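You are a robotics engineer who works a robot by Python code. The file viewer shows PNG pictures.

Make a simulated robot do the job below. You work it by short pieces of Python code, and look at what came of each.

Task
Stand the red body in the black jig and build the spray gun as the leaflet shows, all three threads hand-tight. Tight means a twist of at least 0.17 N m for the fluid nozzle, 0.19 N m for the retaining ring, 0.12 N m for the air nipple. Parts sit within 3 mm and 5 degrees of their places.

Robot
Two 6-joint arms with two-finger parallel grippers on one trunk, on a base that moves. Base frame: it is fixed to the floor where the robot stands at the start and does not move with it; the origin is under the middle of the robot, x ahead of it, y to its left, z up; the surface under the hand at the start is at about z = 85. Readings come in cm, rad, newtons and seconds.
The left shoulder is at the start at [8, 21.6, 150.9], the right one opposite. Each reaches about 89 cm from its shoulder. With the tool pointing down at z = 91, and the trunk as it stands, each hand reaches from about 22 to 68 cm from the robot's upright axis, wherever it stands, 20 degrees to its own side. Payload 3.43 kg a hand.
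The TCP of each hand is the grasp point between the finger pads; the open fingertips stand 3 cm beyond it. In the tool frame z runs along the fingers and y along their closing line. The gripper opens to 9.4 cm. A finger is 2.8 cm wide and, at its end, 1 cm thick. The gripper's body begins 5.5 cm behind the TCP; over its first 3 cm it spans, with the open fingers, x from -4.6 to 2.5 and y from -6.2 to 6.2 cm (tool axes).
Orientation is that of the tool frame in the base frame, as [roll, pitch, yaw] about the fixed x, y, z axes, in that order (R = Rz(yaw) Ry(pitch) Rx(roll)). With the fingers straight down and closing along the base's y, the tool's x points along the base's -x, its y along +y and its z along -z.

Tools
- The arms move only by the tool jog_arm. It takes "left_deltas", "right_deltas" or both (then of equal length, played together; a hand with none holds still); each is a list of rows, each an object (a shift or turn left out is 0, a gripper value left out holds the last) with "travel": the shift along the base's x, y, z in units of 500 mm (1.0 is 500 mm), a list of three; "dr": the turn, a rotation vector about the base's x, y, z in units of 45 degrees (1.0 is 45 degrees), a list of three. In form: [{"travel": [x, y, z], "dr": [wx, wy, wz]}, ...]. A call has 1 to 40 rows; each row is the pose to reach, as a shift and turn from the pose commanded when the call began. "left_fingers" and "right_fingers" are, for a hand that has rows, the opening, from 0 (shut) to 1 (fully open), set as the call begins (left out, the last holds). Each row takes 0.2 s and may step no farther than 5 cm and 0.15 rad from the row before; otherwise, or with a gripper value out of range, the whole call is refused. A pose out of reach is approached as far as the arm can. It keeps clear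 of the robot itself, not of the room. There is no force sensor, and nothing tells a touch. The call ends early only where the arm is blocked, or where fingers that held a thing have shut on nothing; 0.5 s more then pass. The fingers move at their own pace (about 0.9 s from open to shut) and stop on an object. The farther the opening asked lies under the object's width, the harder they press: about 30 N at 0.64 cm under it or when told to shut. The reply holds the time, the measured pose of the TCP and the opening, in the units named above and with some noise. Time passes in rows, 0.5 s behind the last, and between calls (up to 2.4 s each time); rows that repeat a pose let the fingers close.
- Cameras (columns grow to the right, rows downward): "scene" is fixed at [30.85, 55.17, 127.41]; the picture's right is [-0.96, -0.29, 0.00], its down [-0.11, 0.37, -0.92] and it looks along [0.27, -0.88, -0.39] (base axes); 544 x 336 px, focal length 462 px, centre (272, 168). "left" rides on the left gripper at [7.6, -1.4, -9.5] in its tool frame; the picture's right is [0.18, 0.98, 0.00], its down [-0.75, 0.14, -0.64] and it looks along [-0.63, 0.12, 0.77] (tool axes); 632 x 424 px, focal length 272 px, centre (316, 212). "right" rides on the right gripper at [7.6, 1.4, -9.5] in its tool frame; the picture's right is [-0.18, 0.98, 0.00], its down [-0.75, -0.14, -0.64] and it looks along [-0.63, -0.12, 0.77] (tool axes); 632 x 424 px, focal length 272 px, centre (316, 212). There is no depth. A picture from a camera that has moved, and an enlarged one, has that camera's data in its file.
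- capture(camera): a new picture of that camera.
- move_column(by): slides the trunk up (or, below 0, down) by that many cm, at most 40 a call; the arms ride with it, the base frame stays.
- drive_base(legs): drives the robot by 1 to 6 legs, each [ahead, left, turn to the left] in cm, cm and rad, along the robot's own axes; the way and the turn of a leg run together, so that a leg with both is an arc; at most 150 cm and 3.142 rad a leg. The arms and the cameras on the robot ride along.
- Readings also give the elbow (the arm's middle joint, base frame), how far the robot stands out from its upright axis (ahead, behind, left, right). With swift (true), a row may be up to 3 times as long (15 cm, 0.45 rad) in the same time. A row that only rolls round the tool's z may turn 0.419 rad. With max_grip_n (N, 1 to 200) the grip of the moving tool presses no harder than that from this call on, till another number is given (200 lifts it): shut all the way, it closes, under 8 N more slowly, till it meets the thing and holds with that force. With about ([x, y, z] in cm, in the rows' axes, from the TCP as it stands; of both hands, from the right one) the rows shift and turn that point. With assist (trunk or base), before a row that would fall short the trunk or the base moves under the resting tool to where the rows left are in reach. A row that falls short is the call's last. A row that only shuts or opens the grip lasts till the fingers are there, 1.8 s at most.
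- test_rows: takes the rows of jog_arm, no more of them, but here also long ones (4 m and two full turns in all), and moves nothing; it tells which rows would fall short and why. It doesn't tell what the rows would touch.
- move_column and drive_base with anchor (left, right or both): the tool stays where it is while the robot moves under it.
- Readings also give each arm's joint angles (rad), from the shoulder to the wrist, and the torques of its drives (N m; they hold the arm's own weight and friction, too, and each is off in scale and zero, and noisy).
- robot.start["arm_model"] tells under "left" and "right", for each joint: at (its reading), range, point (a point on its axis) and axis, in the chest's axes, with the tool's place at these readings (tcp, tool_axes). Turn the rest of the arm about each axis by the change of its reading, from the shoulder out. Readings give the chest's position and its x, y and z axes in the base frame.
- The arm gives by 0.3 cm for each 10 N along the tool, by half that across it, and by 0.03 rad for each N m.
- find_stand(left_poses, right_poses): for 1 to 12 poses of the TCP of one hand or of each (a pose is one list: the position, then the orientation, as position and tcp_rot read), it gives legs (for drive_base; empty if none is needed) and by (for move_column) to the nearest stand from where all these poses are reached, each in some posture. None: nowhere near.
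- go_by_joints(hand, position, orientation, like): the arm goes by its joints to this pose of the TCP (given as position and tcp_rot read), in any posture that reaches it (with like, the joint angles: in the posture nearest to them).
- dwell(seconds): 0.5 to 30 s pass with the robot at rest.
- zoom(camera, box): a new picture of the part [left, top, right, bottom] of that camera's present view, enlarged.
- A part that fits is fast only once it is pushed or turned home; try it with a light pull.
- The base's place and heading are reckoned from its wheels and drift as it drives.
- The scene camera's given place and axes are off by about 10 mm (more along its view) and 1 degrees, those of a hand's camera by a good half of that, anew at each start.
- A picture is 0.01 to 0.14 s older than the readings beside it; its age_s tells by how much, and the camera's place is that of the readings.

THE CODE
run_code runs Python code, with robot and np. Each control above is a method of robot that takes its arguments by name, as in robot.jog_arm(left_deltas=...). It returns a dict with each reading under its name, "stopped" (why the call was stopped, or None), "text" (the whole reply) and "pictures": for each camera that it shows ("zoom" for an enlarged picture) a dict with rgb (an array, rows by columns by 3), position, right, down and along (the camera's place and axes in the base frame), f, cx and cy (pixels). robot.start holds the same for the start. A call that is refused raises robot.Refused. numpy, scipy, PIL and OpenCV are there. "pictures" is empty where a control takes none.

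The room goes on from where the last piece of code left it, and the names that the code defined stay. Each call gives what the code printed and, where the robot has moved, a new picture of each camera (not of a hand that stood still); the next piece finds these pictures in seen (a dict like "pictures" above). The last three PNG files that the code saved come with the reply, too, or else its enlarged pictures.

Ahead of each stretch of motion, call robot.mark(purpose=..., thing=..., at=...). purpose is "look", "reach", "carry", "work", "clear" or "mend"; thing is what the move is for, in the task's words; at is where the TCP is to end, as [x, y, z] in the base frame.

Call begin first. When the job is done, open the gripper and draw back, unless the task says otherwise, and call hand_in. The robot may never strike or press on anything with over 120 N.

Request:
begin()

```text
The code runs in /workdir/runs/start0.
clock: 0.0
left_position: [56.7, -2.85, 113.25]
left_tcp_rot: [3.141, 0.0, -3.142]
left_grip_width: 9.38
left_joint angles: [-0.466, 0.623, 0.0, 1.388, 0.0, -2.011, 0.466]
left_joint torques: [0.89, 19.93, -0.19, 5.51, 0.04, -0.07, 0.06]
left_elbow: [29.62, 10.31, 123.82]
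right_position: [24.16, -70.38, 99.9]
right_tcp_rot: [3.141, -0.001, 3.141]
right_grip_width: 9.41
right_joint angles: [1.25, 0.459, 0.0, 1.241, 0.0, -1.702, -1.25]
right_joint torques: [-0.39, 18.49, -1.1, 2.29, -0.07, 0.1, -0.12]
right_elbow: [14.11, -39.58, 119.83]
trunk travel left (down, up): [-84.0, 0.0]
robot x, y, heading: [-0.1, -0.12, 0.007]
stands out: [62.0, 33.2, 30.9, 76.5]
chest position: [-0.02, -0.0, 150.86]
chest axes: [[1.0, 0.0, -0.0002], [0.0, 1.0, 0.0002], [0.0002, -0.0002, 1.0]]
at 0 s; pictures: scene, right, left
```

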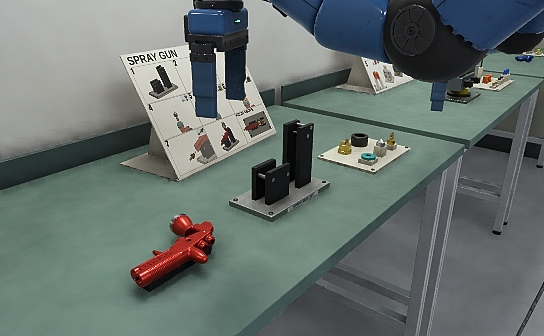

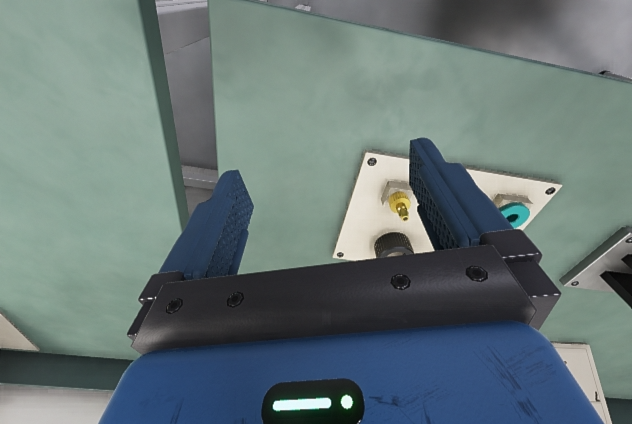

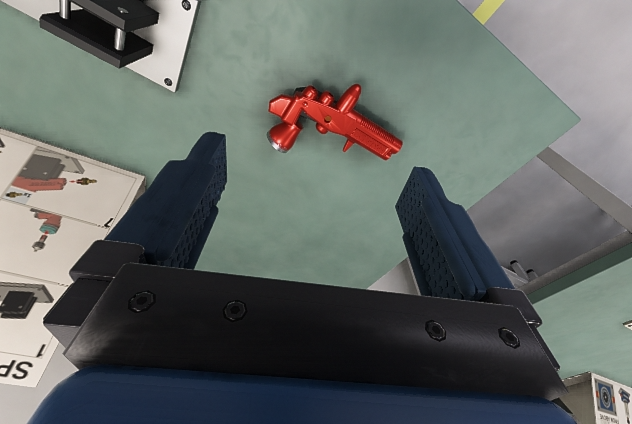

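```python
from PIL import Image
import json
def save(p,name):
    Image.fromarray(np.asarray(p['rgb']).astype(np.uint8)).save(name)
print({k:v for k,v in robot.start.items() if k not in('pictures','text')})
z=robot.zoom(camera='scene',box=[110,40,290,190]); save(z['pictures']['zoom'],'a.png'); print(z['text'])
print({k:v for k,v in z['pictures']['zoom'].items() if k!='rgb'}, z['pictures']['zoom']['rgb'].shape)
z=robot.zoom(camera='scene',box=[310,115,420,185]); save(z['pictures']['zoom'],'b.png')
z=robot.zoom(camera='scene',box=[220,110,340,225]); save(z['pictures']['zoom'],'c.png')
```

```text
{'stopped': None, 'clock': 0.0, 'left_position': [56.7, -2.85, 113.25], 'left_tcp_rot': [3.141, 0.0, -3.142], 'left_grip_width': 9.38, 'left_joint angles': [-0.466, 0.623, 0.0, 1.388, 0.0, -2.011, 0.466], 'left_joint torques': [0.89, 19.93, -0.19, 5.51, 0.04, -0.07, 0.06], 'left_elbow': [29.62, 10.31, 123.82], 'right_position': [24.16, -70.38, 99.9], 'right_tcp_rot': [3.141, -0.001, 3.141], 'right_grip_width': 9.41, 'right_joint angles': [1.25, 0.459, 0.0, 1.241, 0.0, -1.702, -1.25], 'right_joint torques': [-0.39, 18.49, -1.1, 2.29, -0.07, 0.1, -0.12], 'right_elbow': [14.11, -39.58, 119.83], 'trunk travel left (down, up)': [-84.0, 0.0], 'robot x, y, heading': [-0.1, -0.12, 0.007], 'stands out': [62.0, 33.2, 30.9, 76.5], 'chest position': [-0.02, -0.0, 150.86], 'chest axes': [[1.0, 0.0, -0.0002], [0.0, 1.0, 0.0002], [0.0002, -0.0002, 1.0]], 'arm_model': {'left': {'at': [-0.4653, 0.62396, 0.0, 1.38719, 0.0, -2.0101, 0.4653], 'range': [[-1.8675, 1.8675], [-1.15192, 2.16421], [0.0, 0.0], [0.03491, 2.56563], [-2.86234, 2.86234], [-2.00713, 2.00713], [-3.00197, 3.00197]], 'point': [[7.97, 21.59, 10.21], [7.97, 21.59, 0.02], [13.65, 18.74, -8.8], [29.58, 10.74, -27.23], [39.21, 5.9, -26.24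], [56.67, -2.86, -17.03], [56.67, -2.86, -24.03]], 'axis': [[-0.0002, 0.0002, 1.0], [-0.4486, -0.8937, 0.0001], [0.0, 0.0, 0.0], [-0.4486, -0.8937, 0.0001], [-0.8084, 0.4058, -0.4265], [-0.4486, -0.8937, 0.0], [-0.0012, 0.0006, 1.0]], 'slides': [False, False, False, False, False, False, False], 'tcp': [56.69, -2.87, -37.53], 'tool_axes': [[-1.0, 0.0, -0.0012], [0.0, 1.0, -0.0006], [0.0012, -0.0006, -1.0]]}, 'right': {'at': [1.25018, 0.45989, 0.0, 1.24093, 0.0, -1.701, -1.24983], 'range': [[-1.8675, 1.8675], [-1.15192, 2.16421], [0.0, 0.0], [0.03491, 2.56563], [-2.86234, 2.86234], [-2.00713, 2.00713], [-3.00197, 3.00197]], 'point': [[7.97, -21.54, 10.21], [7.97, -21.54, 0.03], [9.49, -26.12, -9.72], [14.09, -39.96, -30.81], [17.42, -49.97, -33.16], [24.17, -70.29, -30.35], [24.17, -70.29, -37.35]], 'axis': [[0.0002, -0.0002, -1.0], [-0.949, -0.3152, -0.0001], [0.0, 0.0, 0.0], [-0.949, -0.3152, -0.0001], [0.3125, -0.941, 0.1298], [-0.949, -0.3152, -0.0002], [0.0002, 0.0, -1.0]], 'slides': [False, False, False, False, False, False, False], 'tcp': [24.17, -70.29, -50.85], 'tool_axes': [[-1.0, 0.0003, -0.0002], [0.0003, 1.0, 0.0], [0.0002, 0.0, -1.0]]}}}
2.24 times; it has an f, cx and cy of its own
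{'position': array([ 30.85,  55.17, 127.41]), 'right': array([-0.9575, -0.2885,  0.    ]), 'down': array([-0.1115,  0.3701, -0.9223]), 'along': array([ 0.266 , -0.8831, -0.3865]), 'f': 1033.9, 'cx': 433.3, 'cy': 286.7, 'age_s': 0.075} (336, 544, 3)
at 0 s; pictures: a.png, b.png, c.png
```

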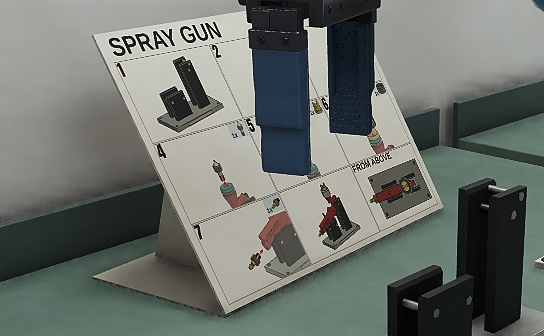

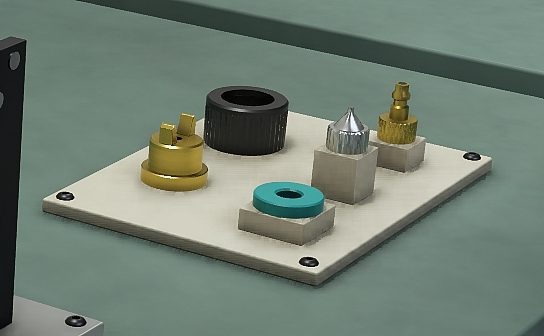

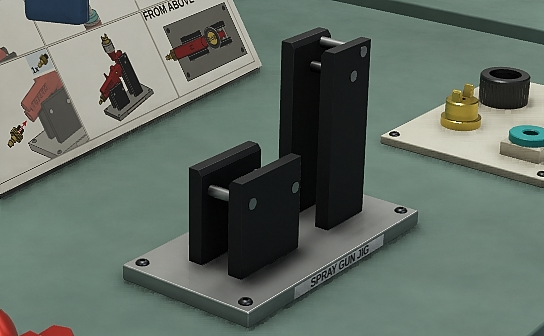

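```python
def Z(cam,box,name,up=1):
    z=robot.zoom(camera=cam,box=box)['pictures']['zoom']
    im=Image.fromarray(np.asarray(z['rgb']).astype(np.uint8))
    if up!=1: im=im.resize((int(im.width*up),int(im.height*up)),Image.LANCZOS)
    im.save(name); return z
Z('scene',[165,100,275,185],'a.png',2)
Z('scene',[125,45,215,130],'b.png',2)
Z('left',[0,120,180,400],'c.png',2)
```

```text
at 0 s; pictures: a.png, b.png, c.png
```

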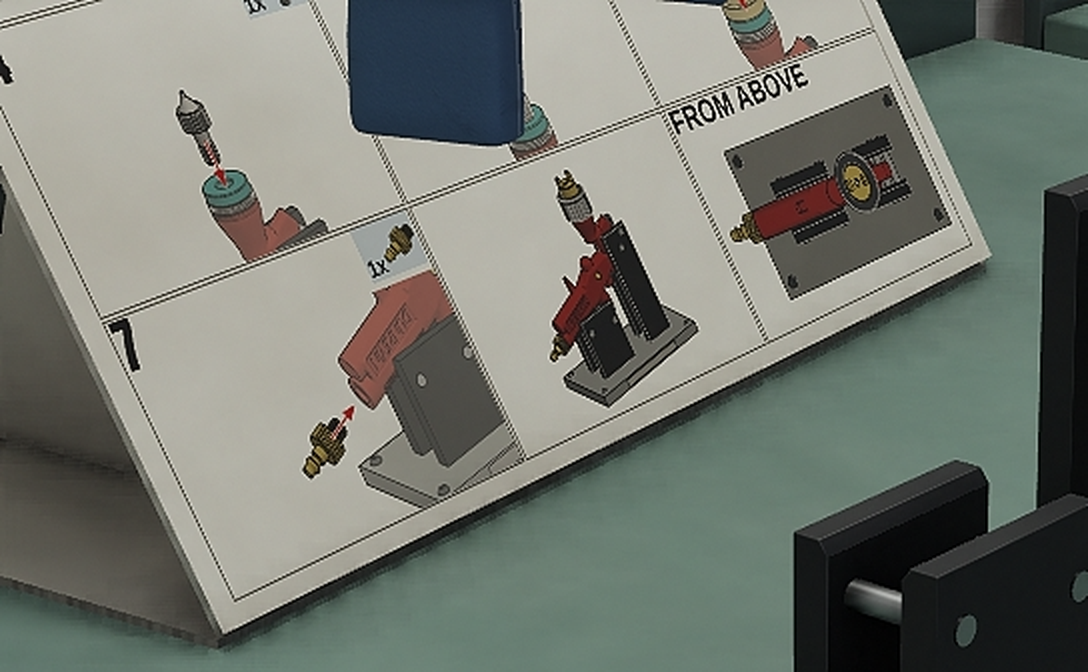

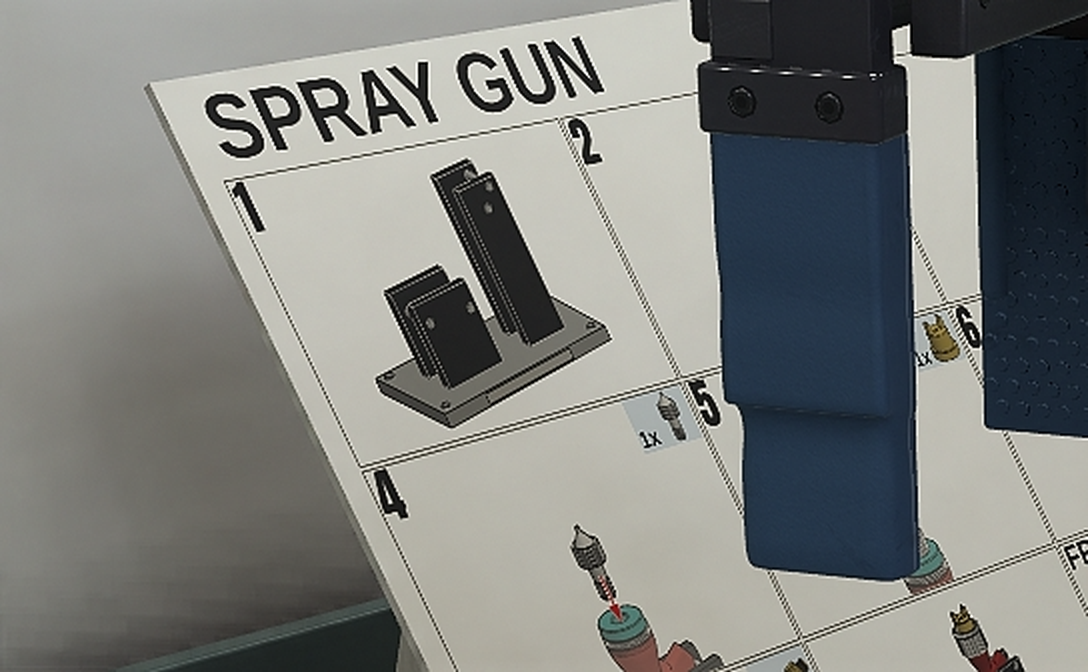

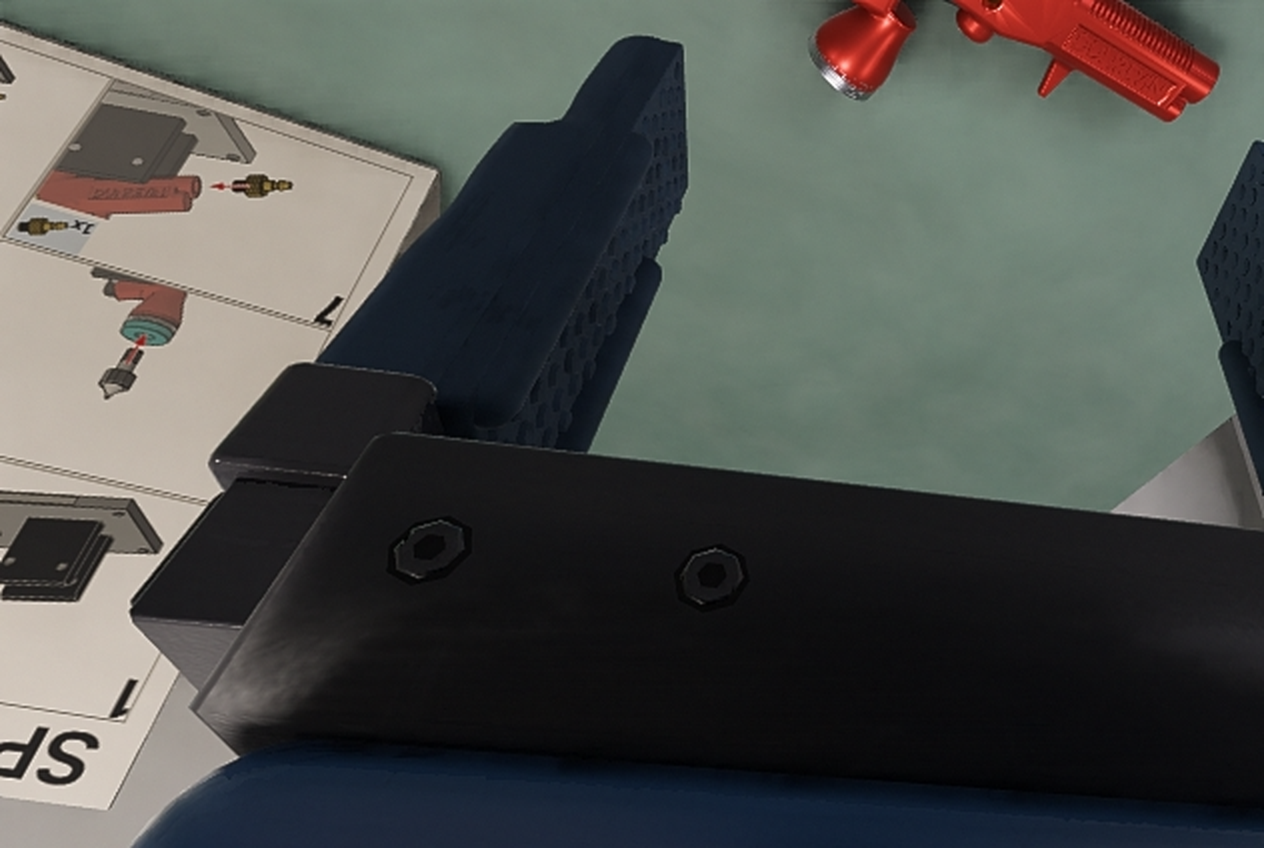

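```python
zb_s=Z('scene',[120,205,230,295],'a.png',2)
zb_l=Z('left',[255,70,415,175],'b.png',2)
zj_l=Z('left',[20,0,210,110],'c.png',2)
```

```text
at 0 s; pictures: a.png, b.png, c.png
```

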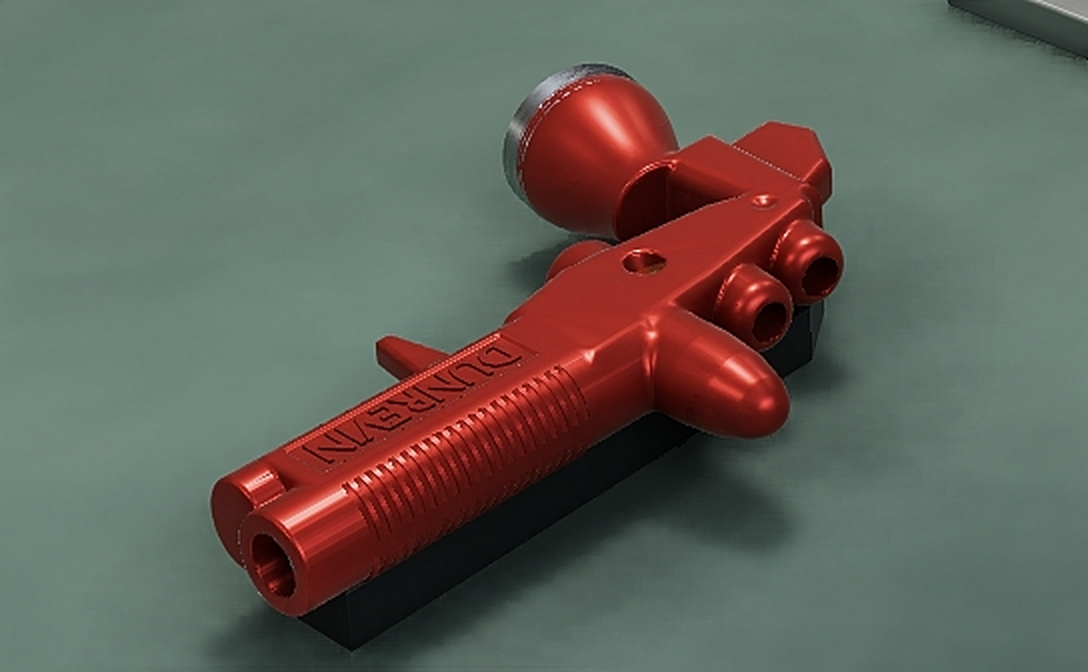

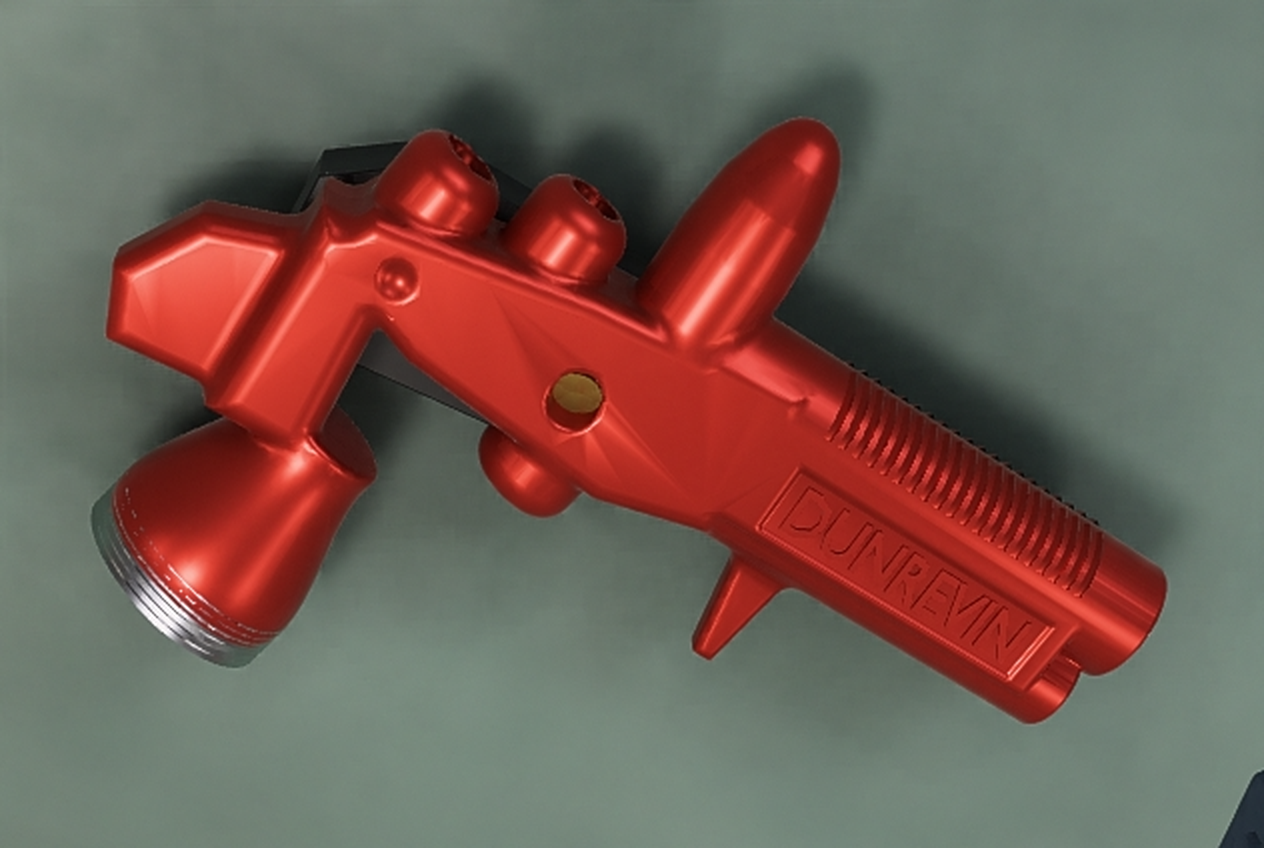

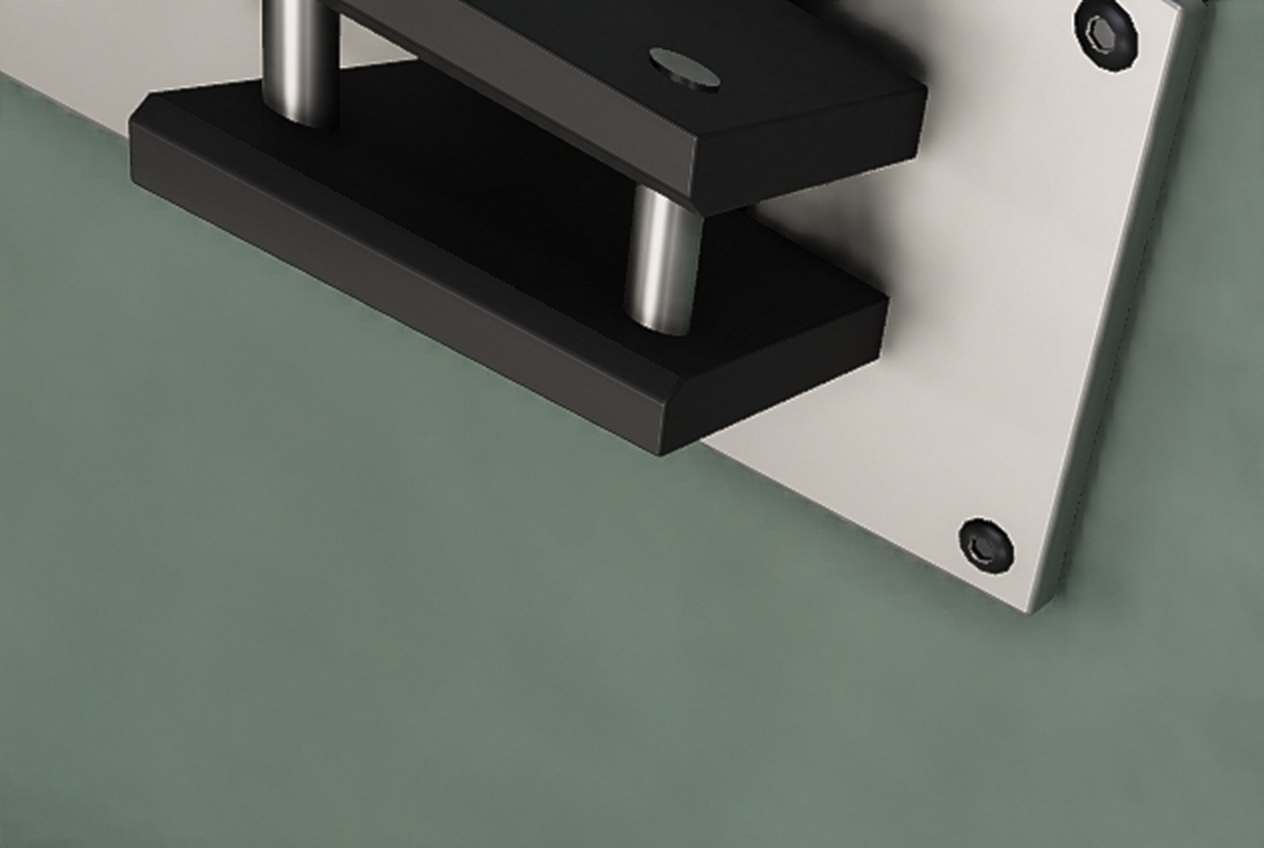

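```python
zt_r=Z('right',[325,140,575,275],'a.png',2)
Z('scene',[205,105,275,160],'b.png',2)
Z('right',[540,215,632,330],'c.png',2)
S0=robot.capture(camera='scene')['pictures']['scene']
L0=robot.capture(camera='left')['pictures']['left']
R0=robot.capture(camera='right')['pictures']['right']
for p in (S0,L0,R0): print({k:v for k,v in p.items() if k!='rgb'})
```

```text
{'position': array([ 30.85,  55.17, 127.41]), 'right': array([-0.9575, -0.2885,  0.    ]), 'down': array([-0.1115,  0.3701, -0.9223]), 'along': array([ 0.266 , -0.8831, -0.3865]), 'f': 461.6, 'cx': 272.0, 'cy': 168.0, 'age_s': 0.075}
{'position': array([ 49.17,  -4.32, 122.84]), 'right': array([-1.843e-01,  9.829e-01, -8.000e-04]), 'down': array([0.7538, 0.1418, 0.6416]), 'along': array([ 0.6307,  0.1176, -0.7671]), 'f': 272.0, 'cx': 316.0, 'cy': 212.0, 'age_s': 0.02}
{'position': array([ 16.56, -68.84, 109.36]), 'right': array([1.844e-01, 9.829e-01, 8.000e-04]), 'down': array([ 0.7542, -0.142 ,  0.6411]), 'along': array([ 0.6303, -0.1176, -0.7674]), 'f': 272.0, 'cx': 316.0, 'cy': 212.0, 'age_s': 0.049}
at 0 s; pictures: a.png, b.png, c.png
```

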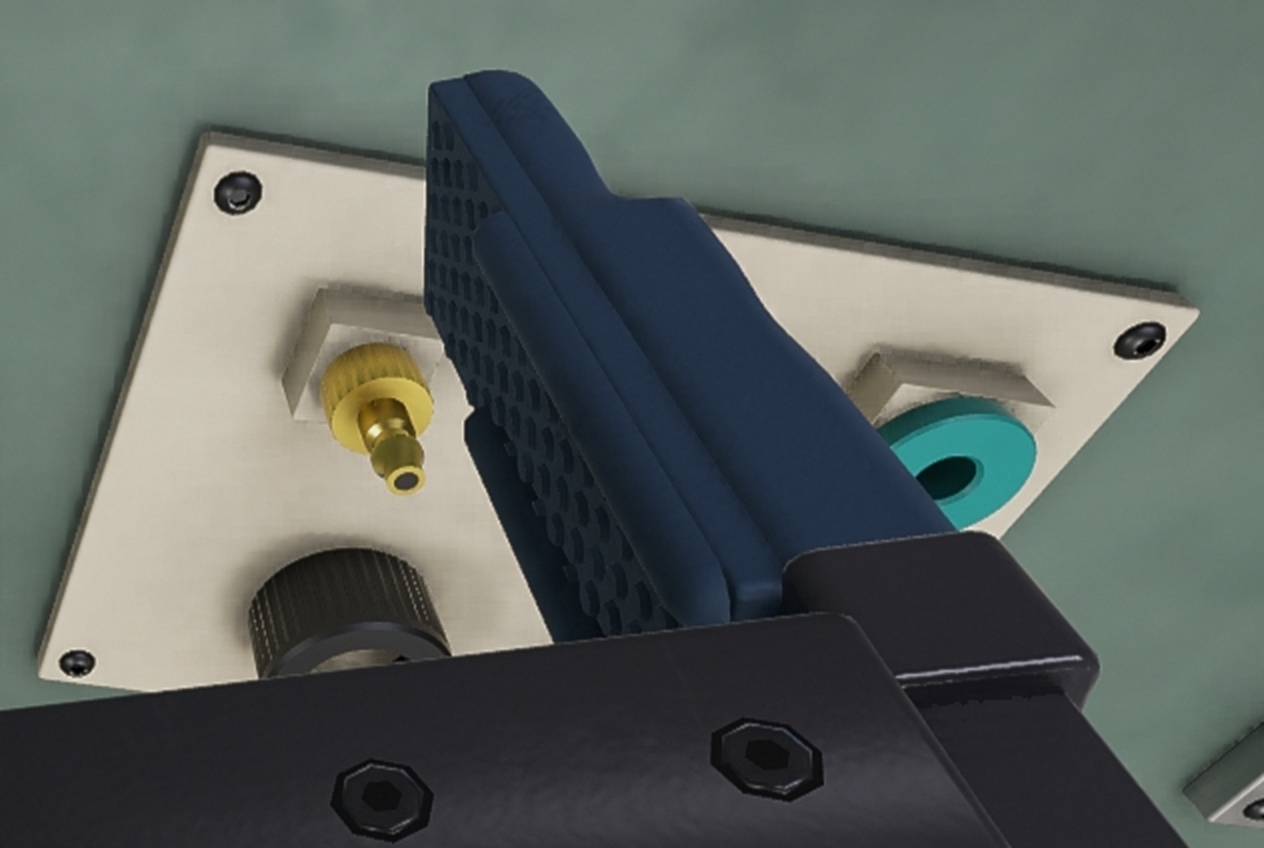

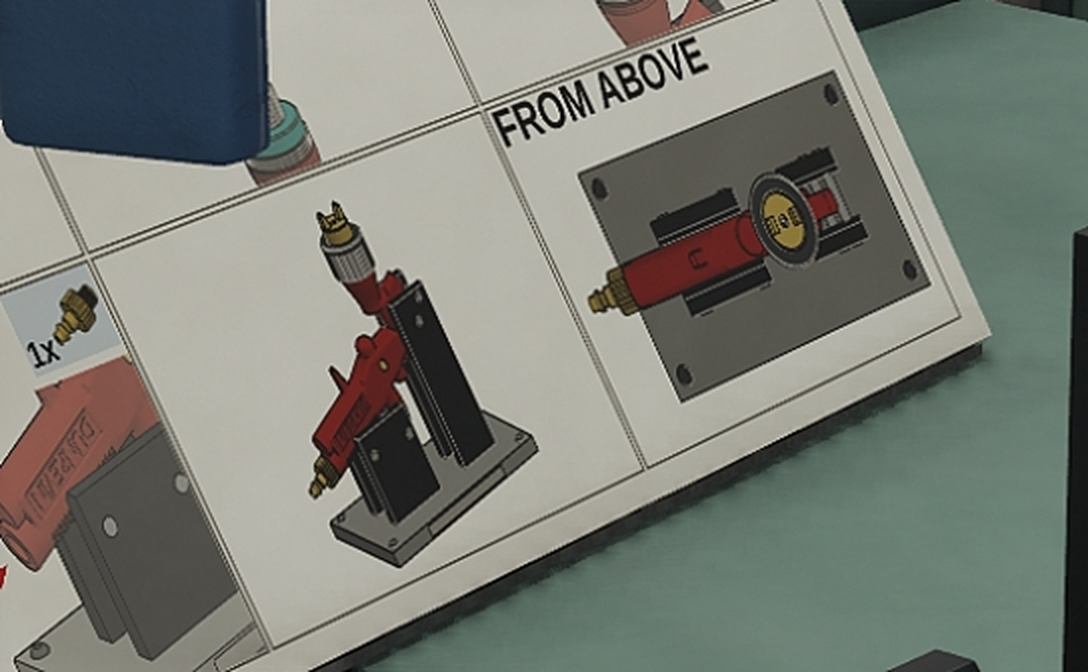

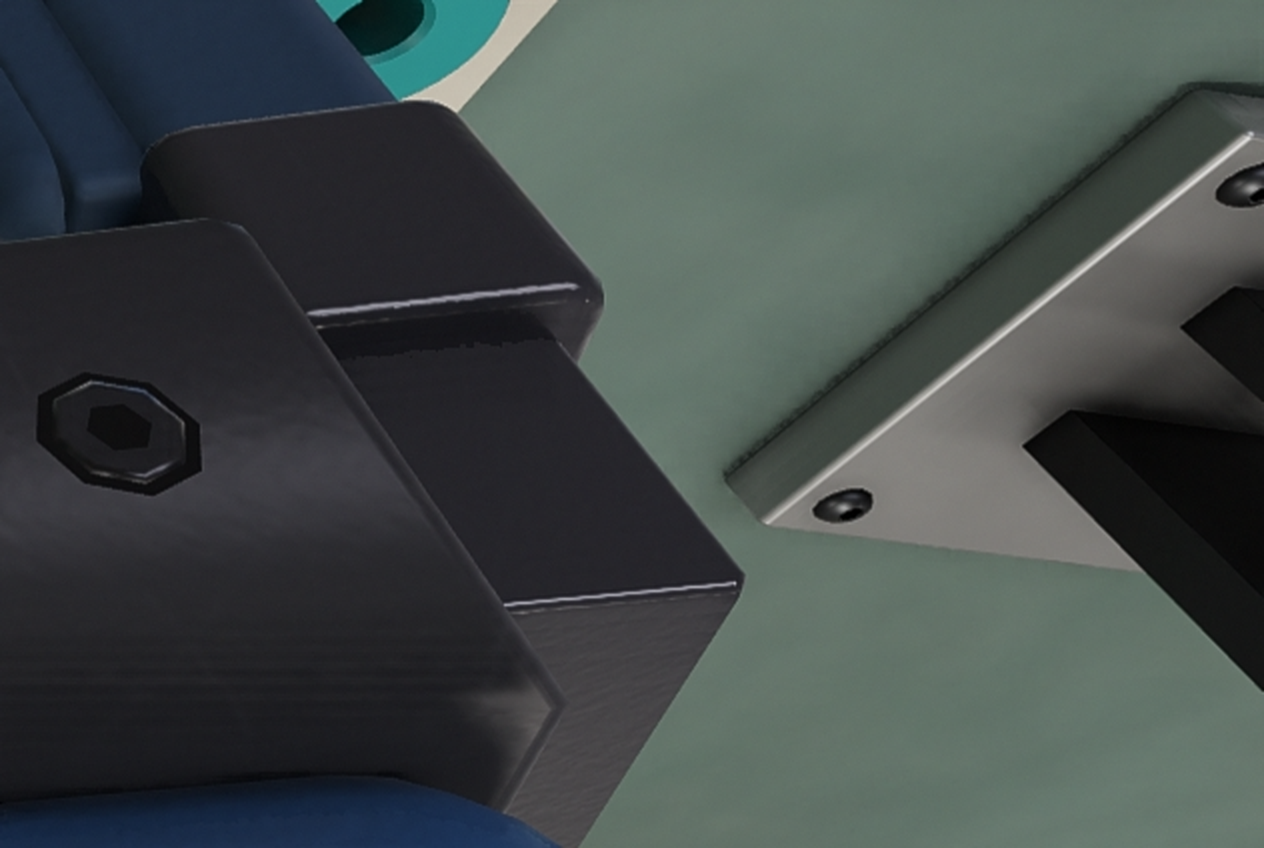

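```python
import cv2, time, pickle, os
from scipy.spatial.transform import Rotation as Rot
np.set_printoptions(precision=3,suppress=True,linewidth=160)
def ray(p,u,v):
    d=np.array(p['along'])+np.array(p['right'])*(u-p['cx'])/p['f']+np.array(p['down'])*(v-p['cy'])/p['f']
    return np.array(p['position'],float),d/np.linalg.norm(d)
def onz(p,u,v,z):
    o,d=ray(p,u,v); return o+d*(z-o[2])/d[2]
def proj(p,X):
    X=np.atleast_2d(X)-np.array(p['position']); a=X@np.array(p['along'])
    return np.stack([p['cx']+p['f']*(X@np.array(p['right']))/a,p['cy']+p['f']*(X@np.array(p['down']))/a],-1)
def tri(rs):
    A=np.zeros((3,3));b=np.zeros(3)
    for o,d in rs:
        M=np.eye(3)-np.outer(d,d);A+=M;b+=M@o
    X=np.linalg.solve(A,b)
    return X,[float(np.linalg.norm(np.cross(X-o,d))) for o,d in rs]
for n,(u,v) in dict(jig_a=(229,203),jig_b=(272,217),jig_c=(330,182),tray1=(318,156),tray2=(374,170),tray3=(409,148),body1=(138,280),body2=(205,232),edge1=(240,332),edge2=(465,146),leaf1=(178,181),leaf2=(276,132)).items():
    print(n,onz(S0,u,v,85.5))
t=time.time(); z=robot.zoom(camera='left',box=[0,0,158,106]); print(time.time()-t, z['text'], {k:v for k,v in z['pictures']['zoom'].items() if k!='rgb'})
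print(z.keys())
```

```text
jig_a [ 62.688 -20.873  85.5  ]
jig_b [ 52.84  -17.836  85.5  ]
jig_c [ 45.24  -36.656  85.5  ]
tray1 [ 50.905 -51.358  85.5  ]
tray2 [ 36.639 -46.279  85.5  ]
tray3 [ 29.236 -63.926  85.5  ]
body1 [66.347  6.443 85.5  ]
body2 [62.587 -9.19  85.5  ]
edge1 [48.03  12.237 85.5  ]
edge2 [ 15.064 -69.794  85.5  ]
leaf1 [ 77.37 -27.53  85.5 ]
leaf2 [ 66.342 -66.663  85.5  ]
0.6498782634735107 4.00 times; it has an f, cx and cy of its own {'position': array([ 49.17,  -4.32, 122.84]), 'right': array([-0.184,  0.983, -0.001]), 'down': array([0.754, 0.142, 0.642]), 'along': array([ 0.631,  0.118, -0.767]), 'f': 1088.0, 'cx': 1264.0, 'cy': 848.0, 'age_s': 0.02}
dict_keys(['stopped', 'text', '4.00 times; it has an f, cx and cy of its own', 'pictures'])
at 0 s; pictures: 017_zoom.png
```

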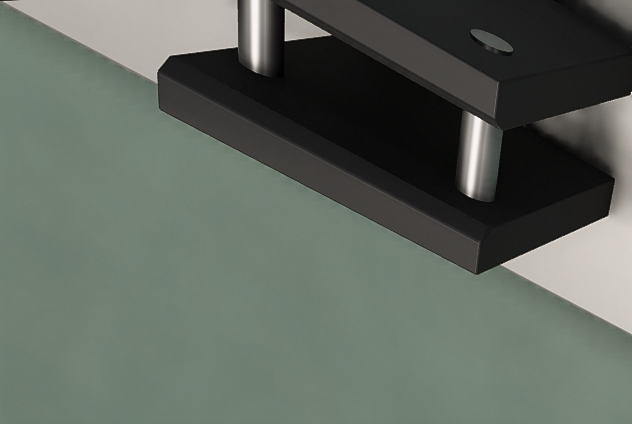

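```python
MOS={}
def mosaic(cam,name,k=4,state=None):
    W,H=(544,336) if cam=='scene' else (632,424)
    img=np.zeros((H*k,W*k,3),np.uint8); ps=[]
    for j in range(k):
        for i in range(k):
            z=robot.zoom(camera=cam,box=[i*W//k,j*H//k,(i+1)*W//k,(j+1)*H//k])['pictures']['zoom']
            x0=int(round(W/2*k-z['cx']));y0=int(round(H/2*k-z['cy']))
            assert abs(x0-i*W)<1 and abs(y0-j*H)<1,(x0,y0)
            img[y0:y0+H,x0:x0+W]=z['rgb']; ps.append(z)
    p={q:np.mean([z[q] for z in ps],0) for q in('position','right','down','along')}
    p.update(f=ps[0]['f']/k,cx=W/2,cy=H/2,img=img,k=k,cam=cam,name=name,state=state)
    p['sd']=np.std([z['position'] for z in ps],0)
    MOS[name]=p; return p
def show(p,box,name='a.png',W=1200,pts=None,lines=None,grid=True,gam=1.0):
    if isinstance(p,str): p=MOS[p]
    k=p['k'];l,t,r,b=box; s=W/(r-l)
    if (b-t)*s>1000: s=1000/(b-t)
    ox,oy=p.get('off',(0,0))
    M=np.array([[s/k,0,(0.5/k+ox-l)*s-0.5],[0,s/k,(0.5/k+oy-t)*s-0.5]])
    src=p['img']
    if s/k<0.7: src=cv2.GaussianBlur(src,(0,0),0.4*k/s)
    im=cv2.warpAffine(src,M,(int((r-l)*s),int((b-t)*s)),flags=cv2.INTER_CUBIC)
    if gam!=1: im=(255*(im/255.)**gam).astype(np.uint8)
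    im=np.ascontiguousarray(im)
    if grid:
        st=[q for q in(1,2,5,10,20,50,100) if q*s>=55][0]
        ov=im.copy()
        for x in range(int(np.ceil(l/st))*st,int(r)+1,st):
            X=int(round((x-l)*s)); cv2.line(ov,(X,0),(X,im.shape[0]),(255,255,0),1)
        for y in range(int(np.ceil(t/st))*st,int(b)+1,st):
            Y=int(round((y-t)*s)); cv2.line(ov,(0,Y),(im.shape[1],Y),(255,255,0),1)
        im=cv2.addWeighted(ov,0.2,im,0.8,0)
        for x in range(int(np.ceil(l/st))*st,int(r)+1,st):
            cv2.putText(im,str(x),(int((x-l)*s)+2,12),0,0.42,(255,255,0),1,cv2.LINE_AA)
        for y in range(int(np.ceil(t/st))*st,int(b)+1,st):
            cv2.putText(im,str(y),(2,int((y-t)*s)-2),0,0.42,(255,255,0),1,cv2.LINE_AA)
    f=lambda q:(int(round(((q[0]-l)*s-0.5)*16)),int(round(((q[1]-t)*s-0.5)*16)))
    if pts is not None:
        for q in pts:
            if abs(q[0])<3000 and abs(q[1])<3000: cv2.circle(im,f(q),48,(0,255,255),1,cv2.LINE_AA,4)
    if lines is not None:
        for L in lines:
            for a,c in zip(L[:-1],L[1:]):
                if max(abs(a[0]),abs(a[1]),abs(c[0]),abs(c[1]))<3000: cv2.line(im,f(a),f(c),(0,255,0),1,cv2.LINE_AA,4)
    Image.fromarray(im).save(name); print(name,'origin',(l,t),'scale',round(s,3))
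mosaic('scene','S0');mosaic('left','L0');mosaic('right','R0')
print(MOS['L0']['sd'])
show('S0',[220,110,340,230],'a.png',gam=0.6)
show('L0',[0,0,632,424],'b.png')
show('R0',[0,0,632,424],'c.png')
```

```text
[0. 0. 0.]
a.png origin (220, 110) scale 8.333
b.png origin (0, 0) scale 1.899
c.png origin (0, 0) scale 1.899
at 0 s; pictures: a.png, b.png, c.png
```

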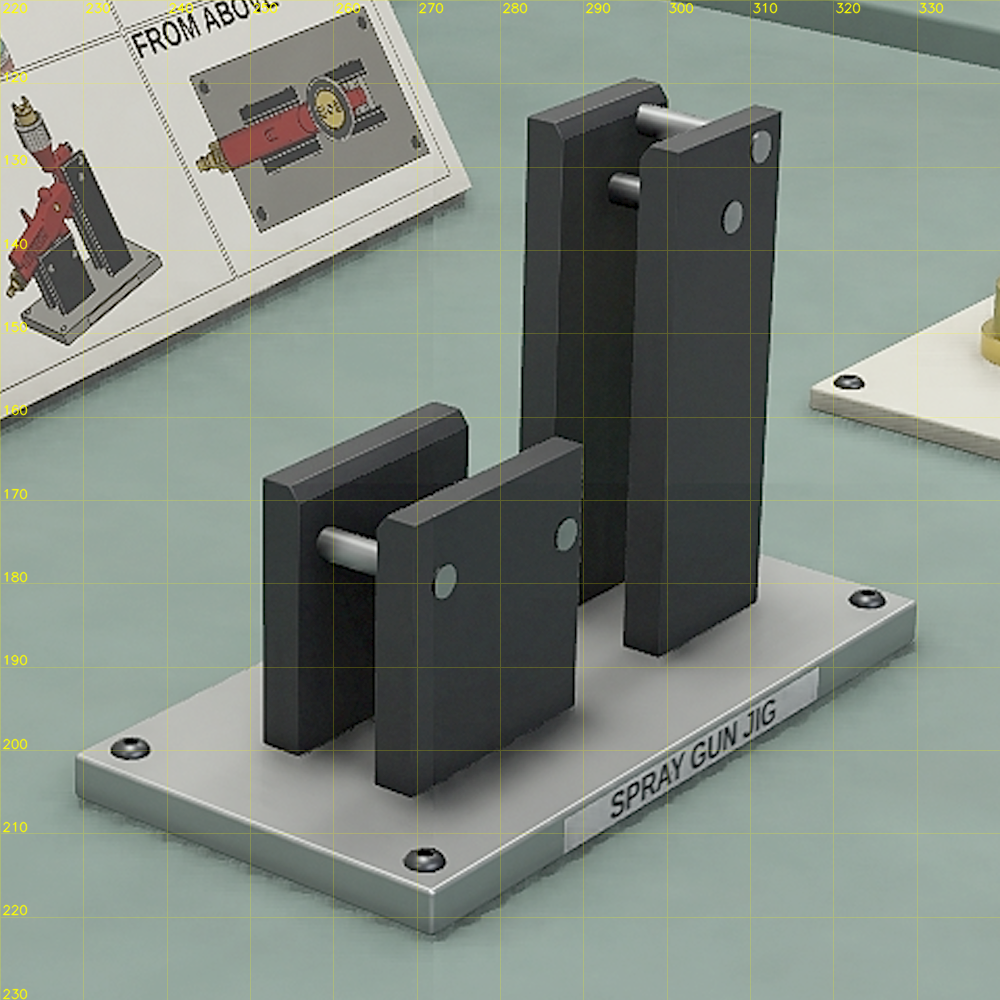

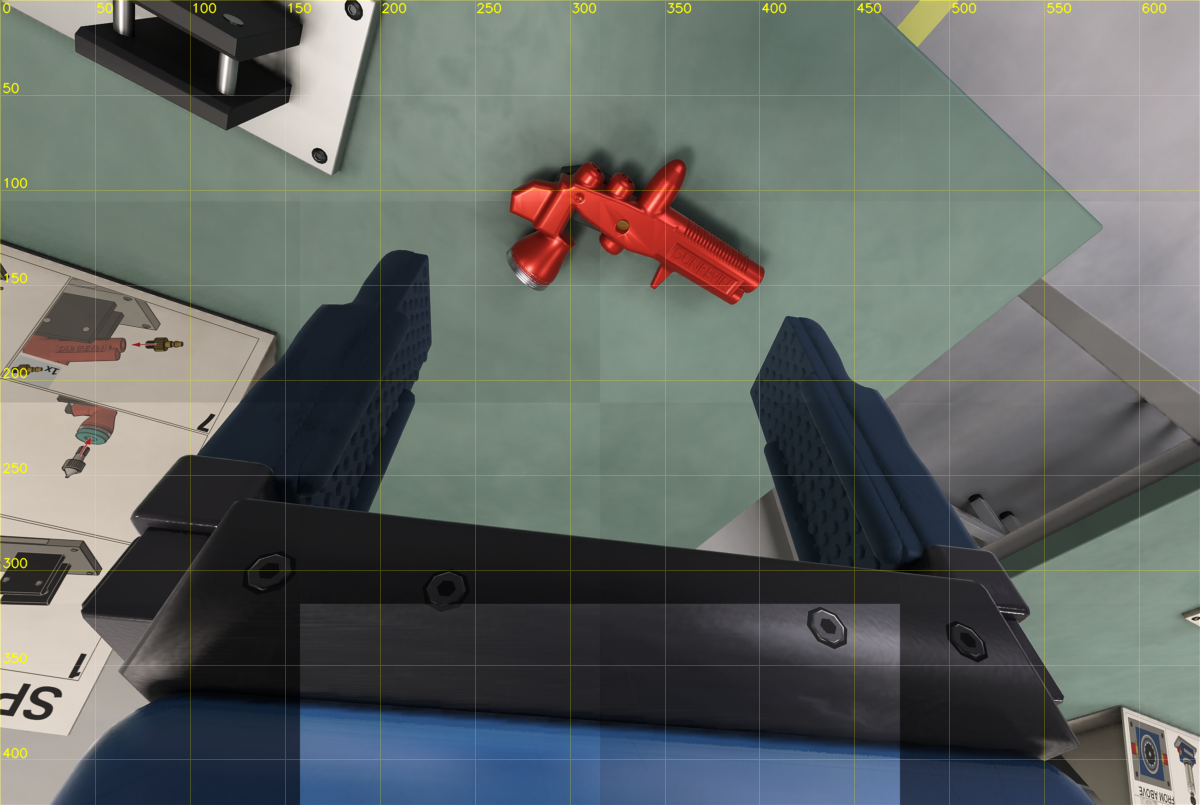

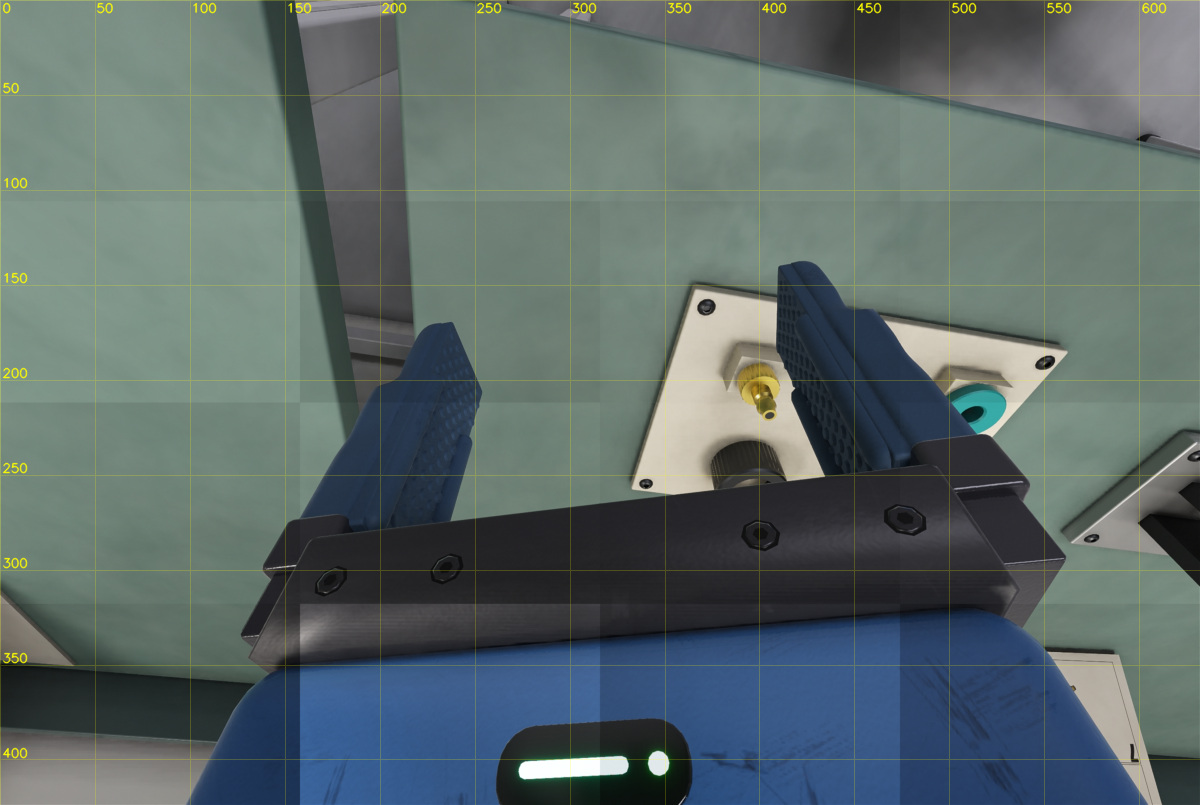

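```python
def patches(items,name='a.png',R=5,S=20,gam=0.7,ncol=6):
    tiles=[]
    for lab,m,u,v in items:
        p=MOS[m];k=p['k'];ox,oy=p.get('off',(0,0));s=S;l=u-R;t=v-R
        M=np.array([[s/k,0,(0.5/k+ox-l)*s-0.5],[0,s/k,(0.5/k+oy-t)*s-0.5]])
        n=int(2*R*S)
        im=cv2.warpAffine(p['img'],M,(n,n),flags=cv2.INTER_CUBIC).astype(float)
        im=np.clip(im/max(np.percentile(im,99.5),30),0,1)**gam*255
        im=np.ascontiguousarray(im.astype(np.uint8));c=n//2
        for a,b in(((c-40,c),(c-7,c)),((c+7,c),(c+40,c)),((c,c-40),(c,c-7)),((c,c+7),(c,c+40))): cv2.line(im,a,b,(255,0,255),1)
        cv2.putText(im,f'{lab} {m}',(2,12),0,0.45,(255,255,0),1,cv2.LINE_AA)
        cv2.putText(im,f'{u:.1f},{v:.1f}',(2,n-4),0,0.42,(255,255,0),1,cv2.LINE_AA)
        im[0,:]=0;im[:,0]=0
        tiles.append(im)
    while len(tiles)%ncol: tiles.append(np.zeros_like(tiles[0]))
    Image.fromarray(np.vstack([np.hstack(tiles[i:i+ncol]) for i in range(0,len(tiles),ncol)])).save(name)
show('L0',[20,0,210,100],'a.png',W=1330,gam=0.6)
show('S0',[312,122,414,180],'b.png',W=1224)
show('S0',[175,0,265,125],'c.png',gam=0.6)
```

```text
a.png origin (20, 0) scale 7.0
b.png origin (312, 122) scale 12.0
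c.png origin (175, 0) scale 8.0
at 0 s; pictures: a.png, b.png, c.png
```

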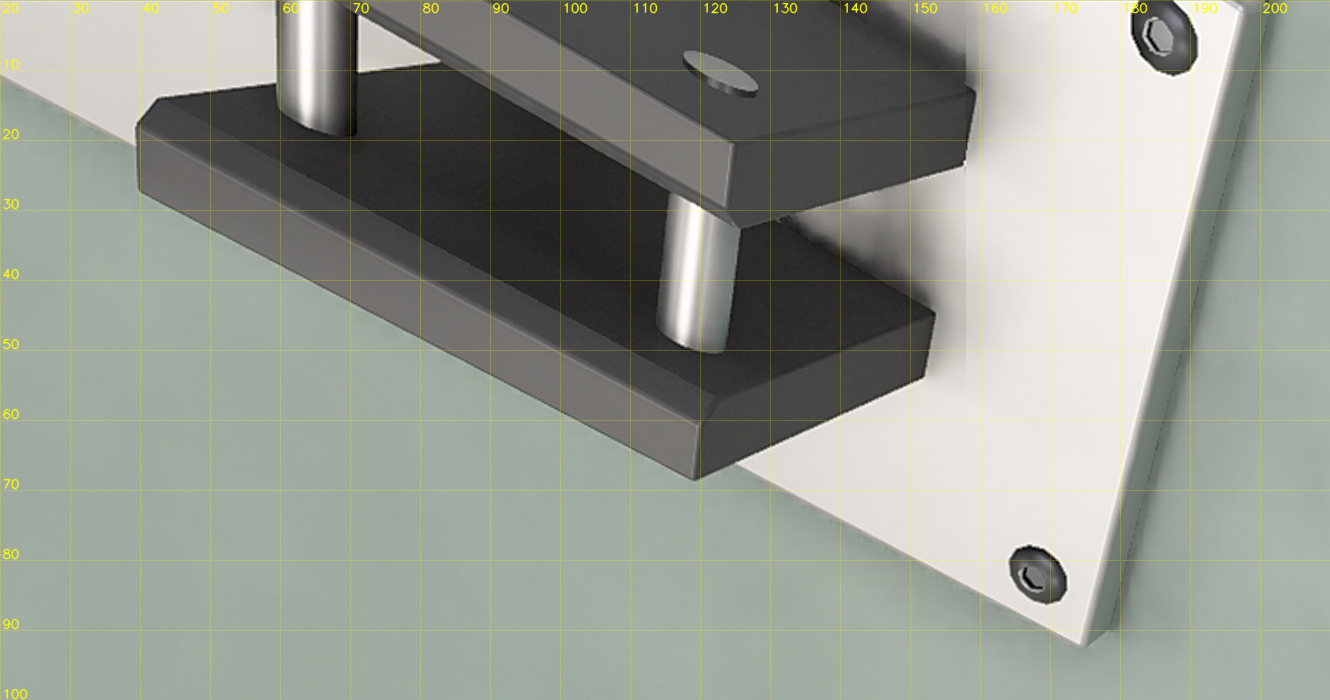

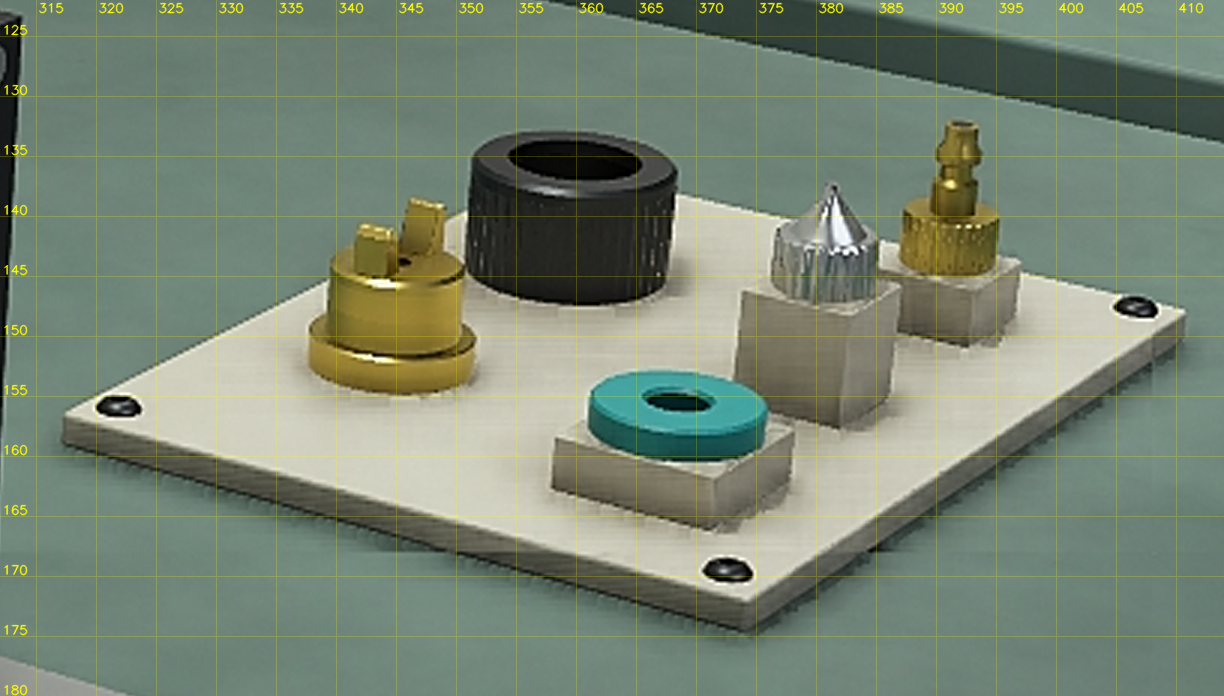

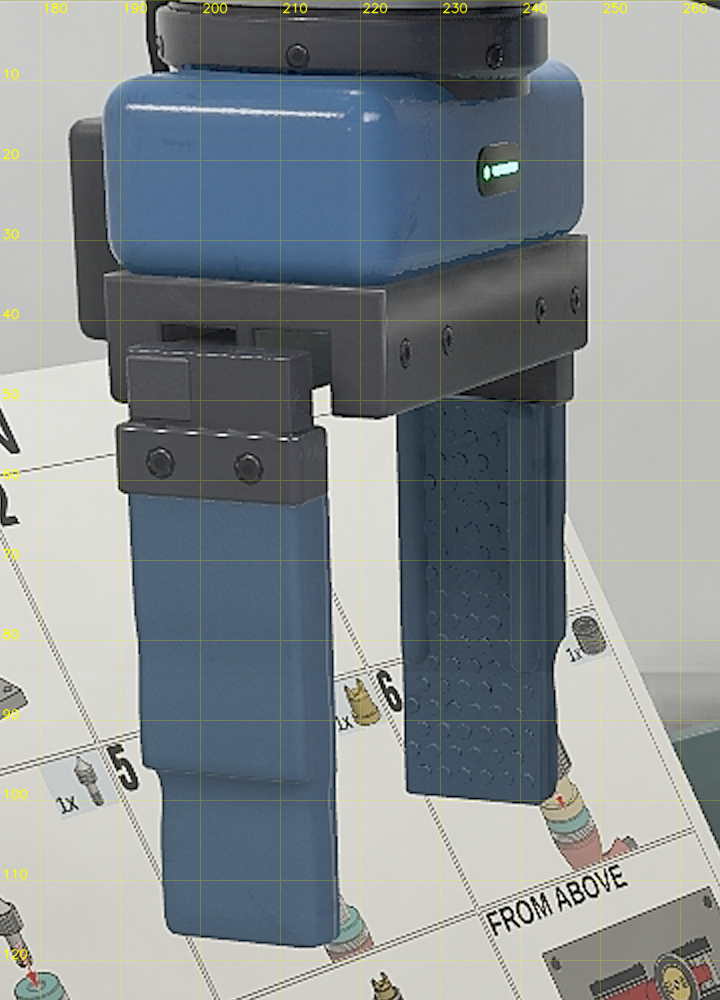

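```python
def multi(lst,name,gam=0.6,W=600):
    ims=[]
    for m,box in lst:
        show(m,box,'t.png',W=W,gam=gam); ims.append(np.array(Image.open('t.png')))
    os.remove('t.png')
    h=max(i.shape[0] for i in ims)
    ims=[np.pad(i,((0,h-i.shape[0]),(0,0),(0,0))) for i in ims]
    Image.fromarray(np.hstack(ims)).save(name)
multi([('L0',[140,120,240,280]),('L0',[385,155,485,315])],'a.png',gam=0.5)
multi([('R0',[170,155,270,315]),('R0',[395,120,495,280])],'b.png',gam=0.5)
```

```text
t.png origin (140, 120) scale 6.0
t.png origin (385, 155) scale 6.0
t.png origin (170, 155) scale 6.0
t.png origin (395, 120) scale 6.0
at 0 s; pictures: a.png, b.png
```

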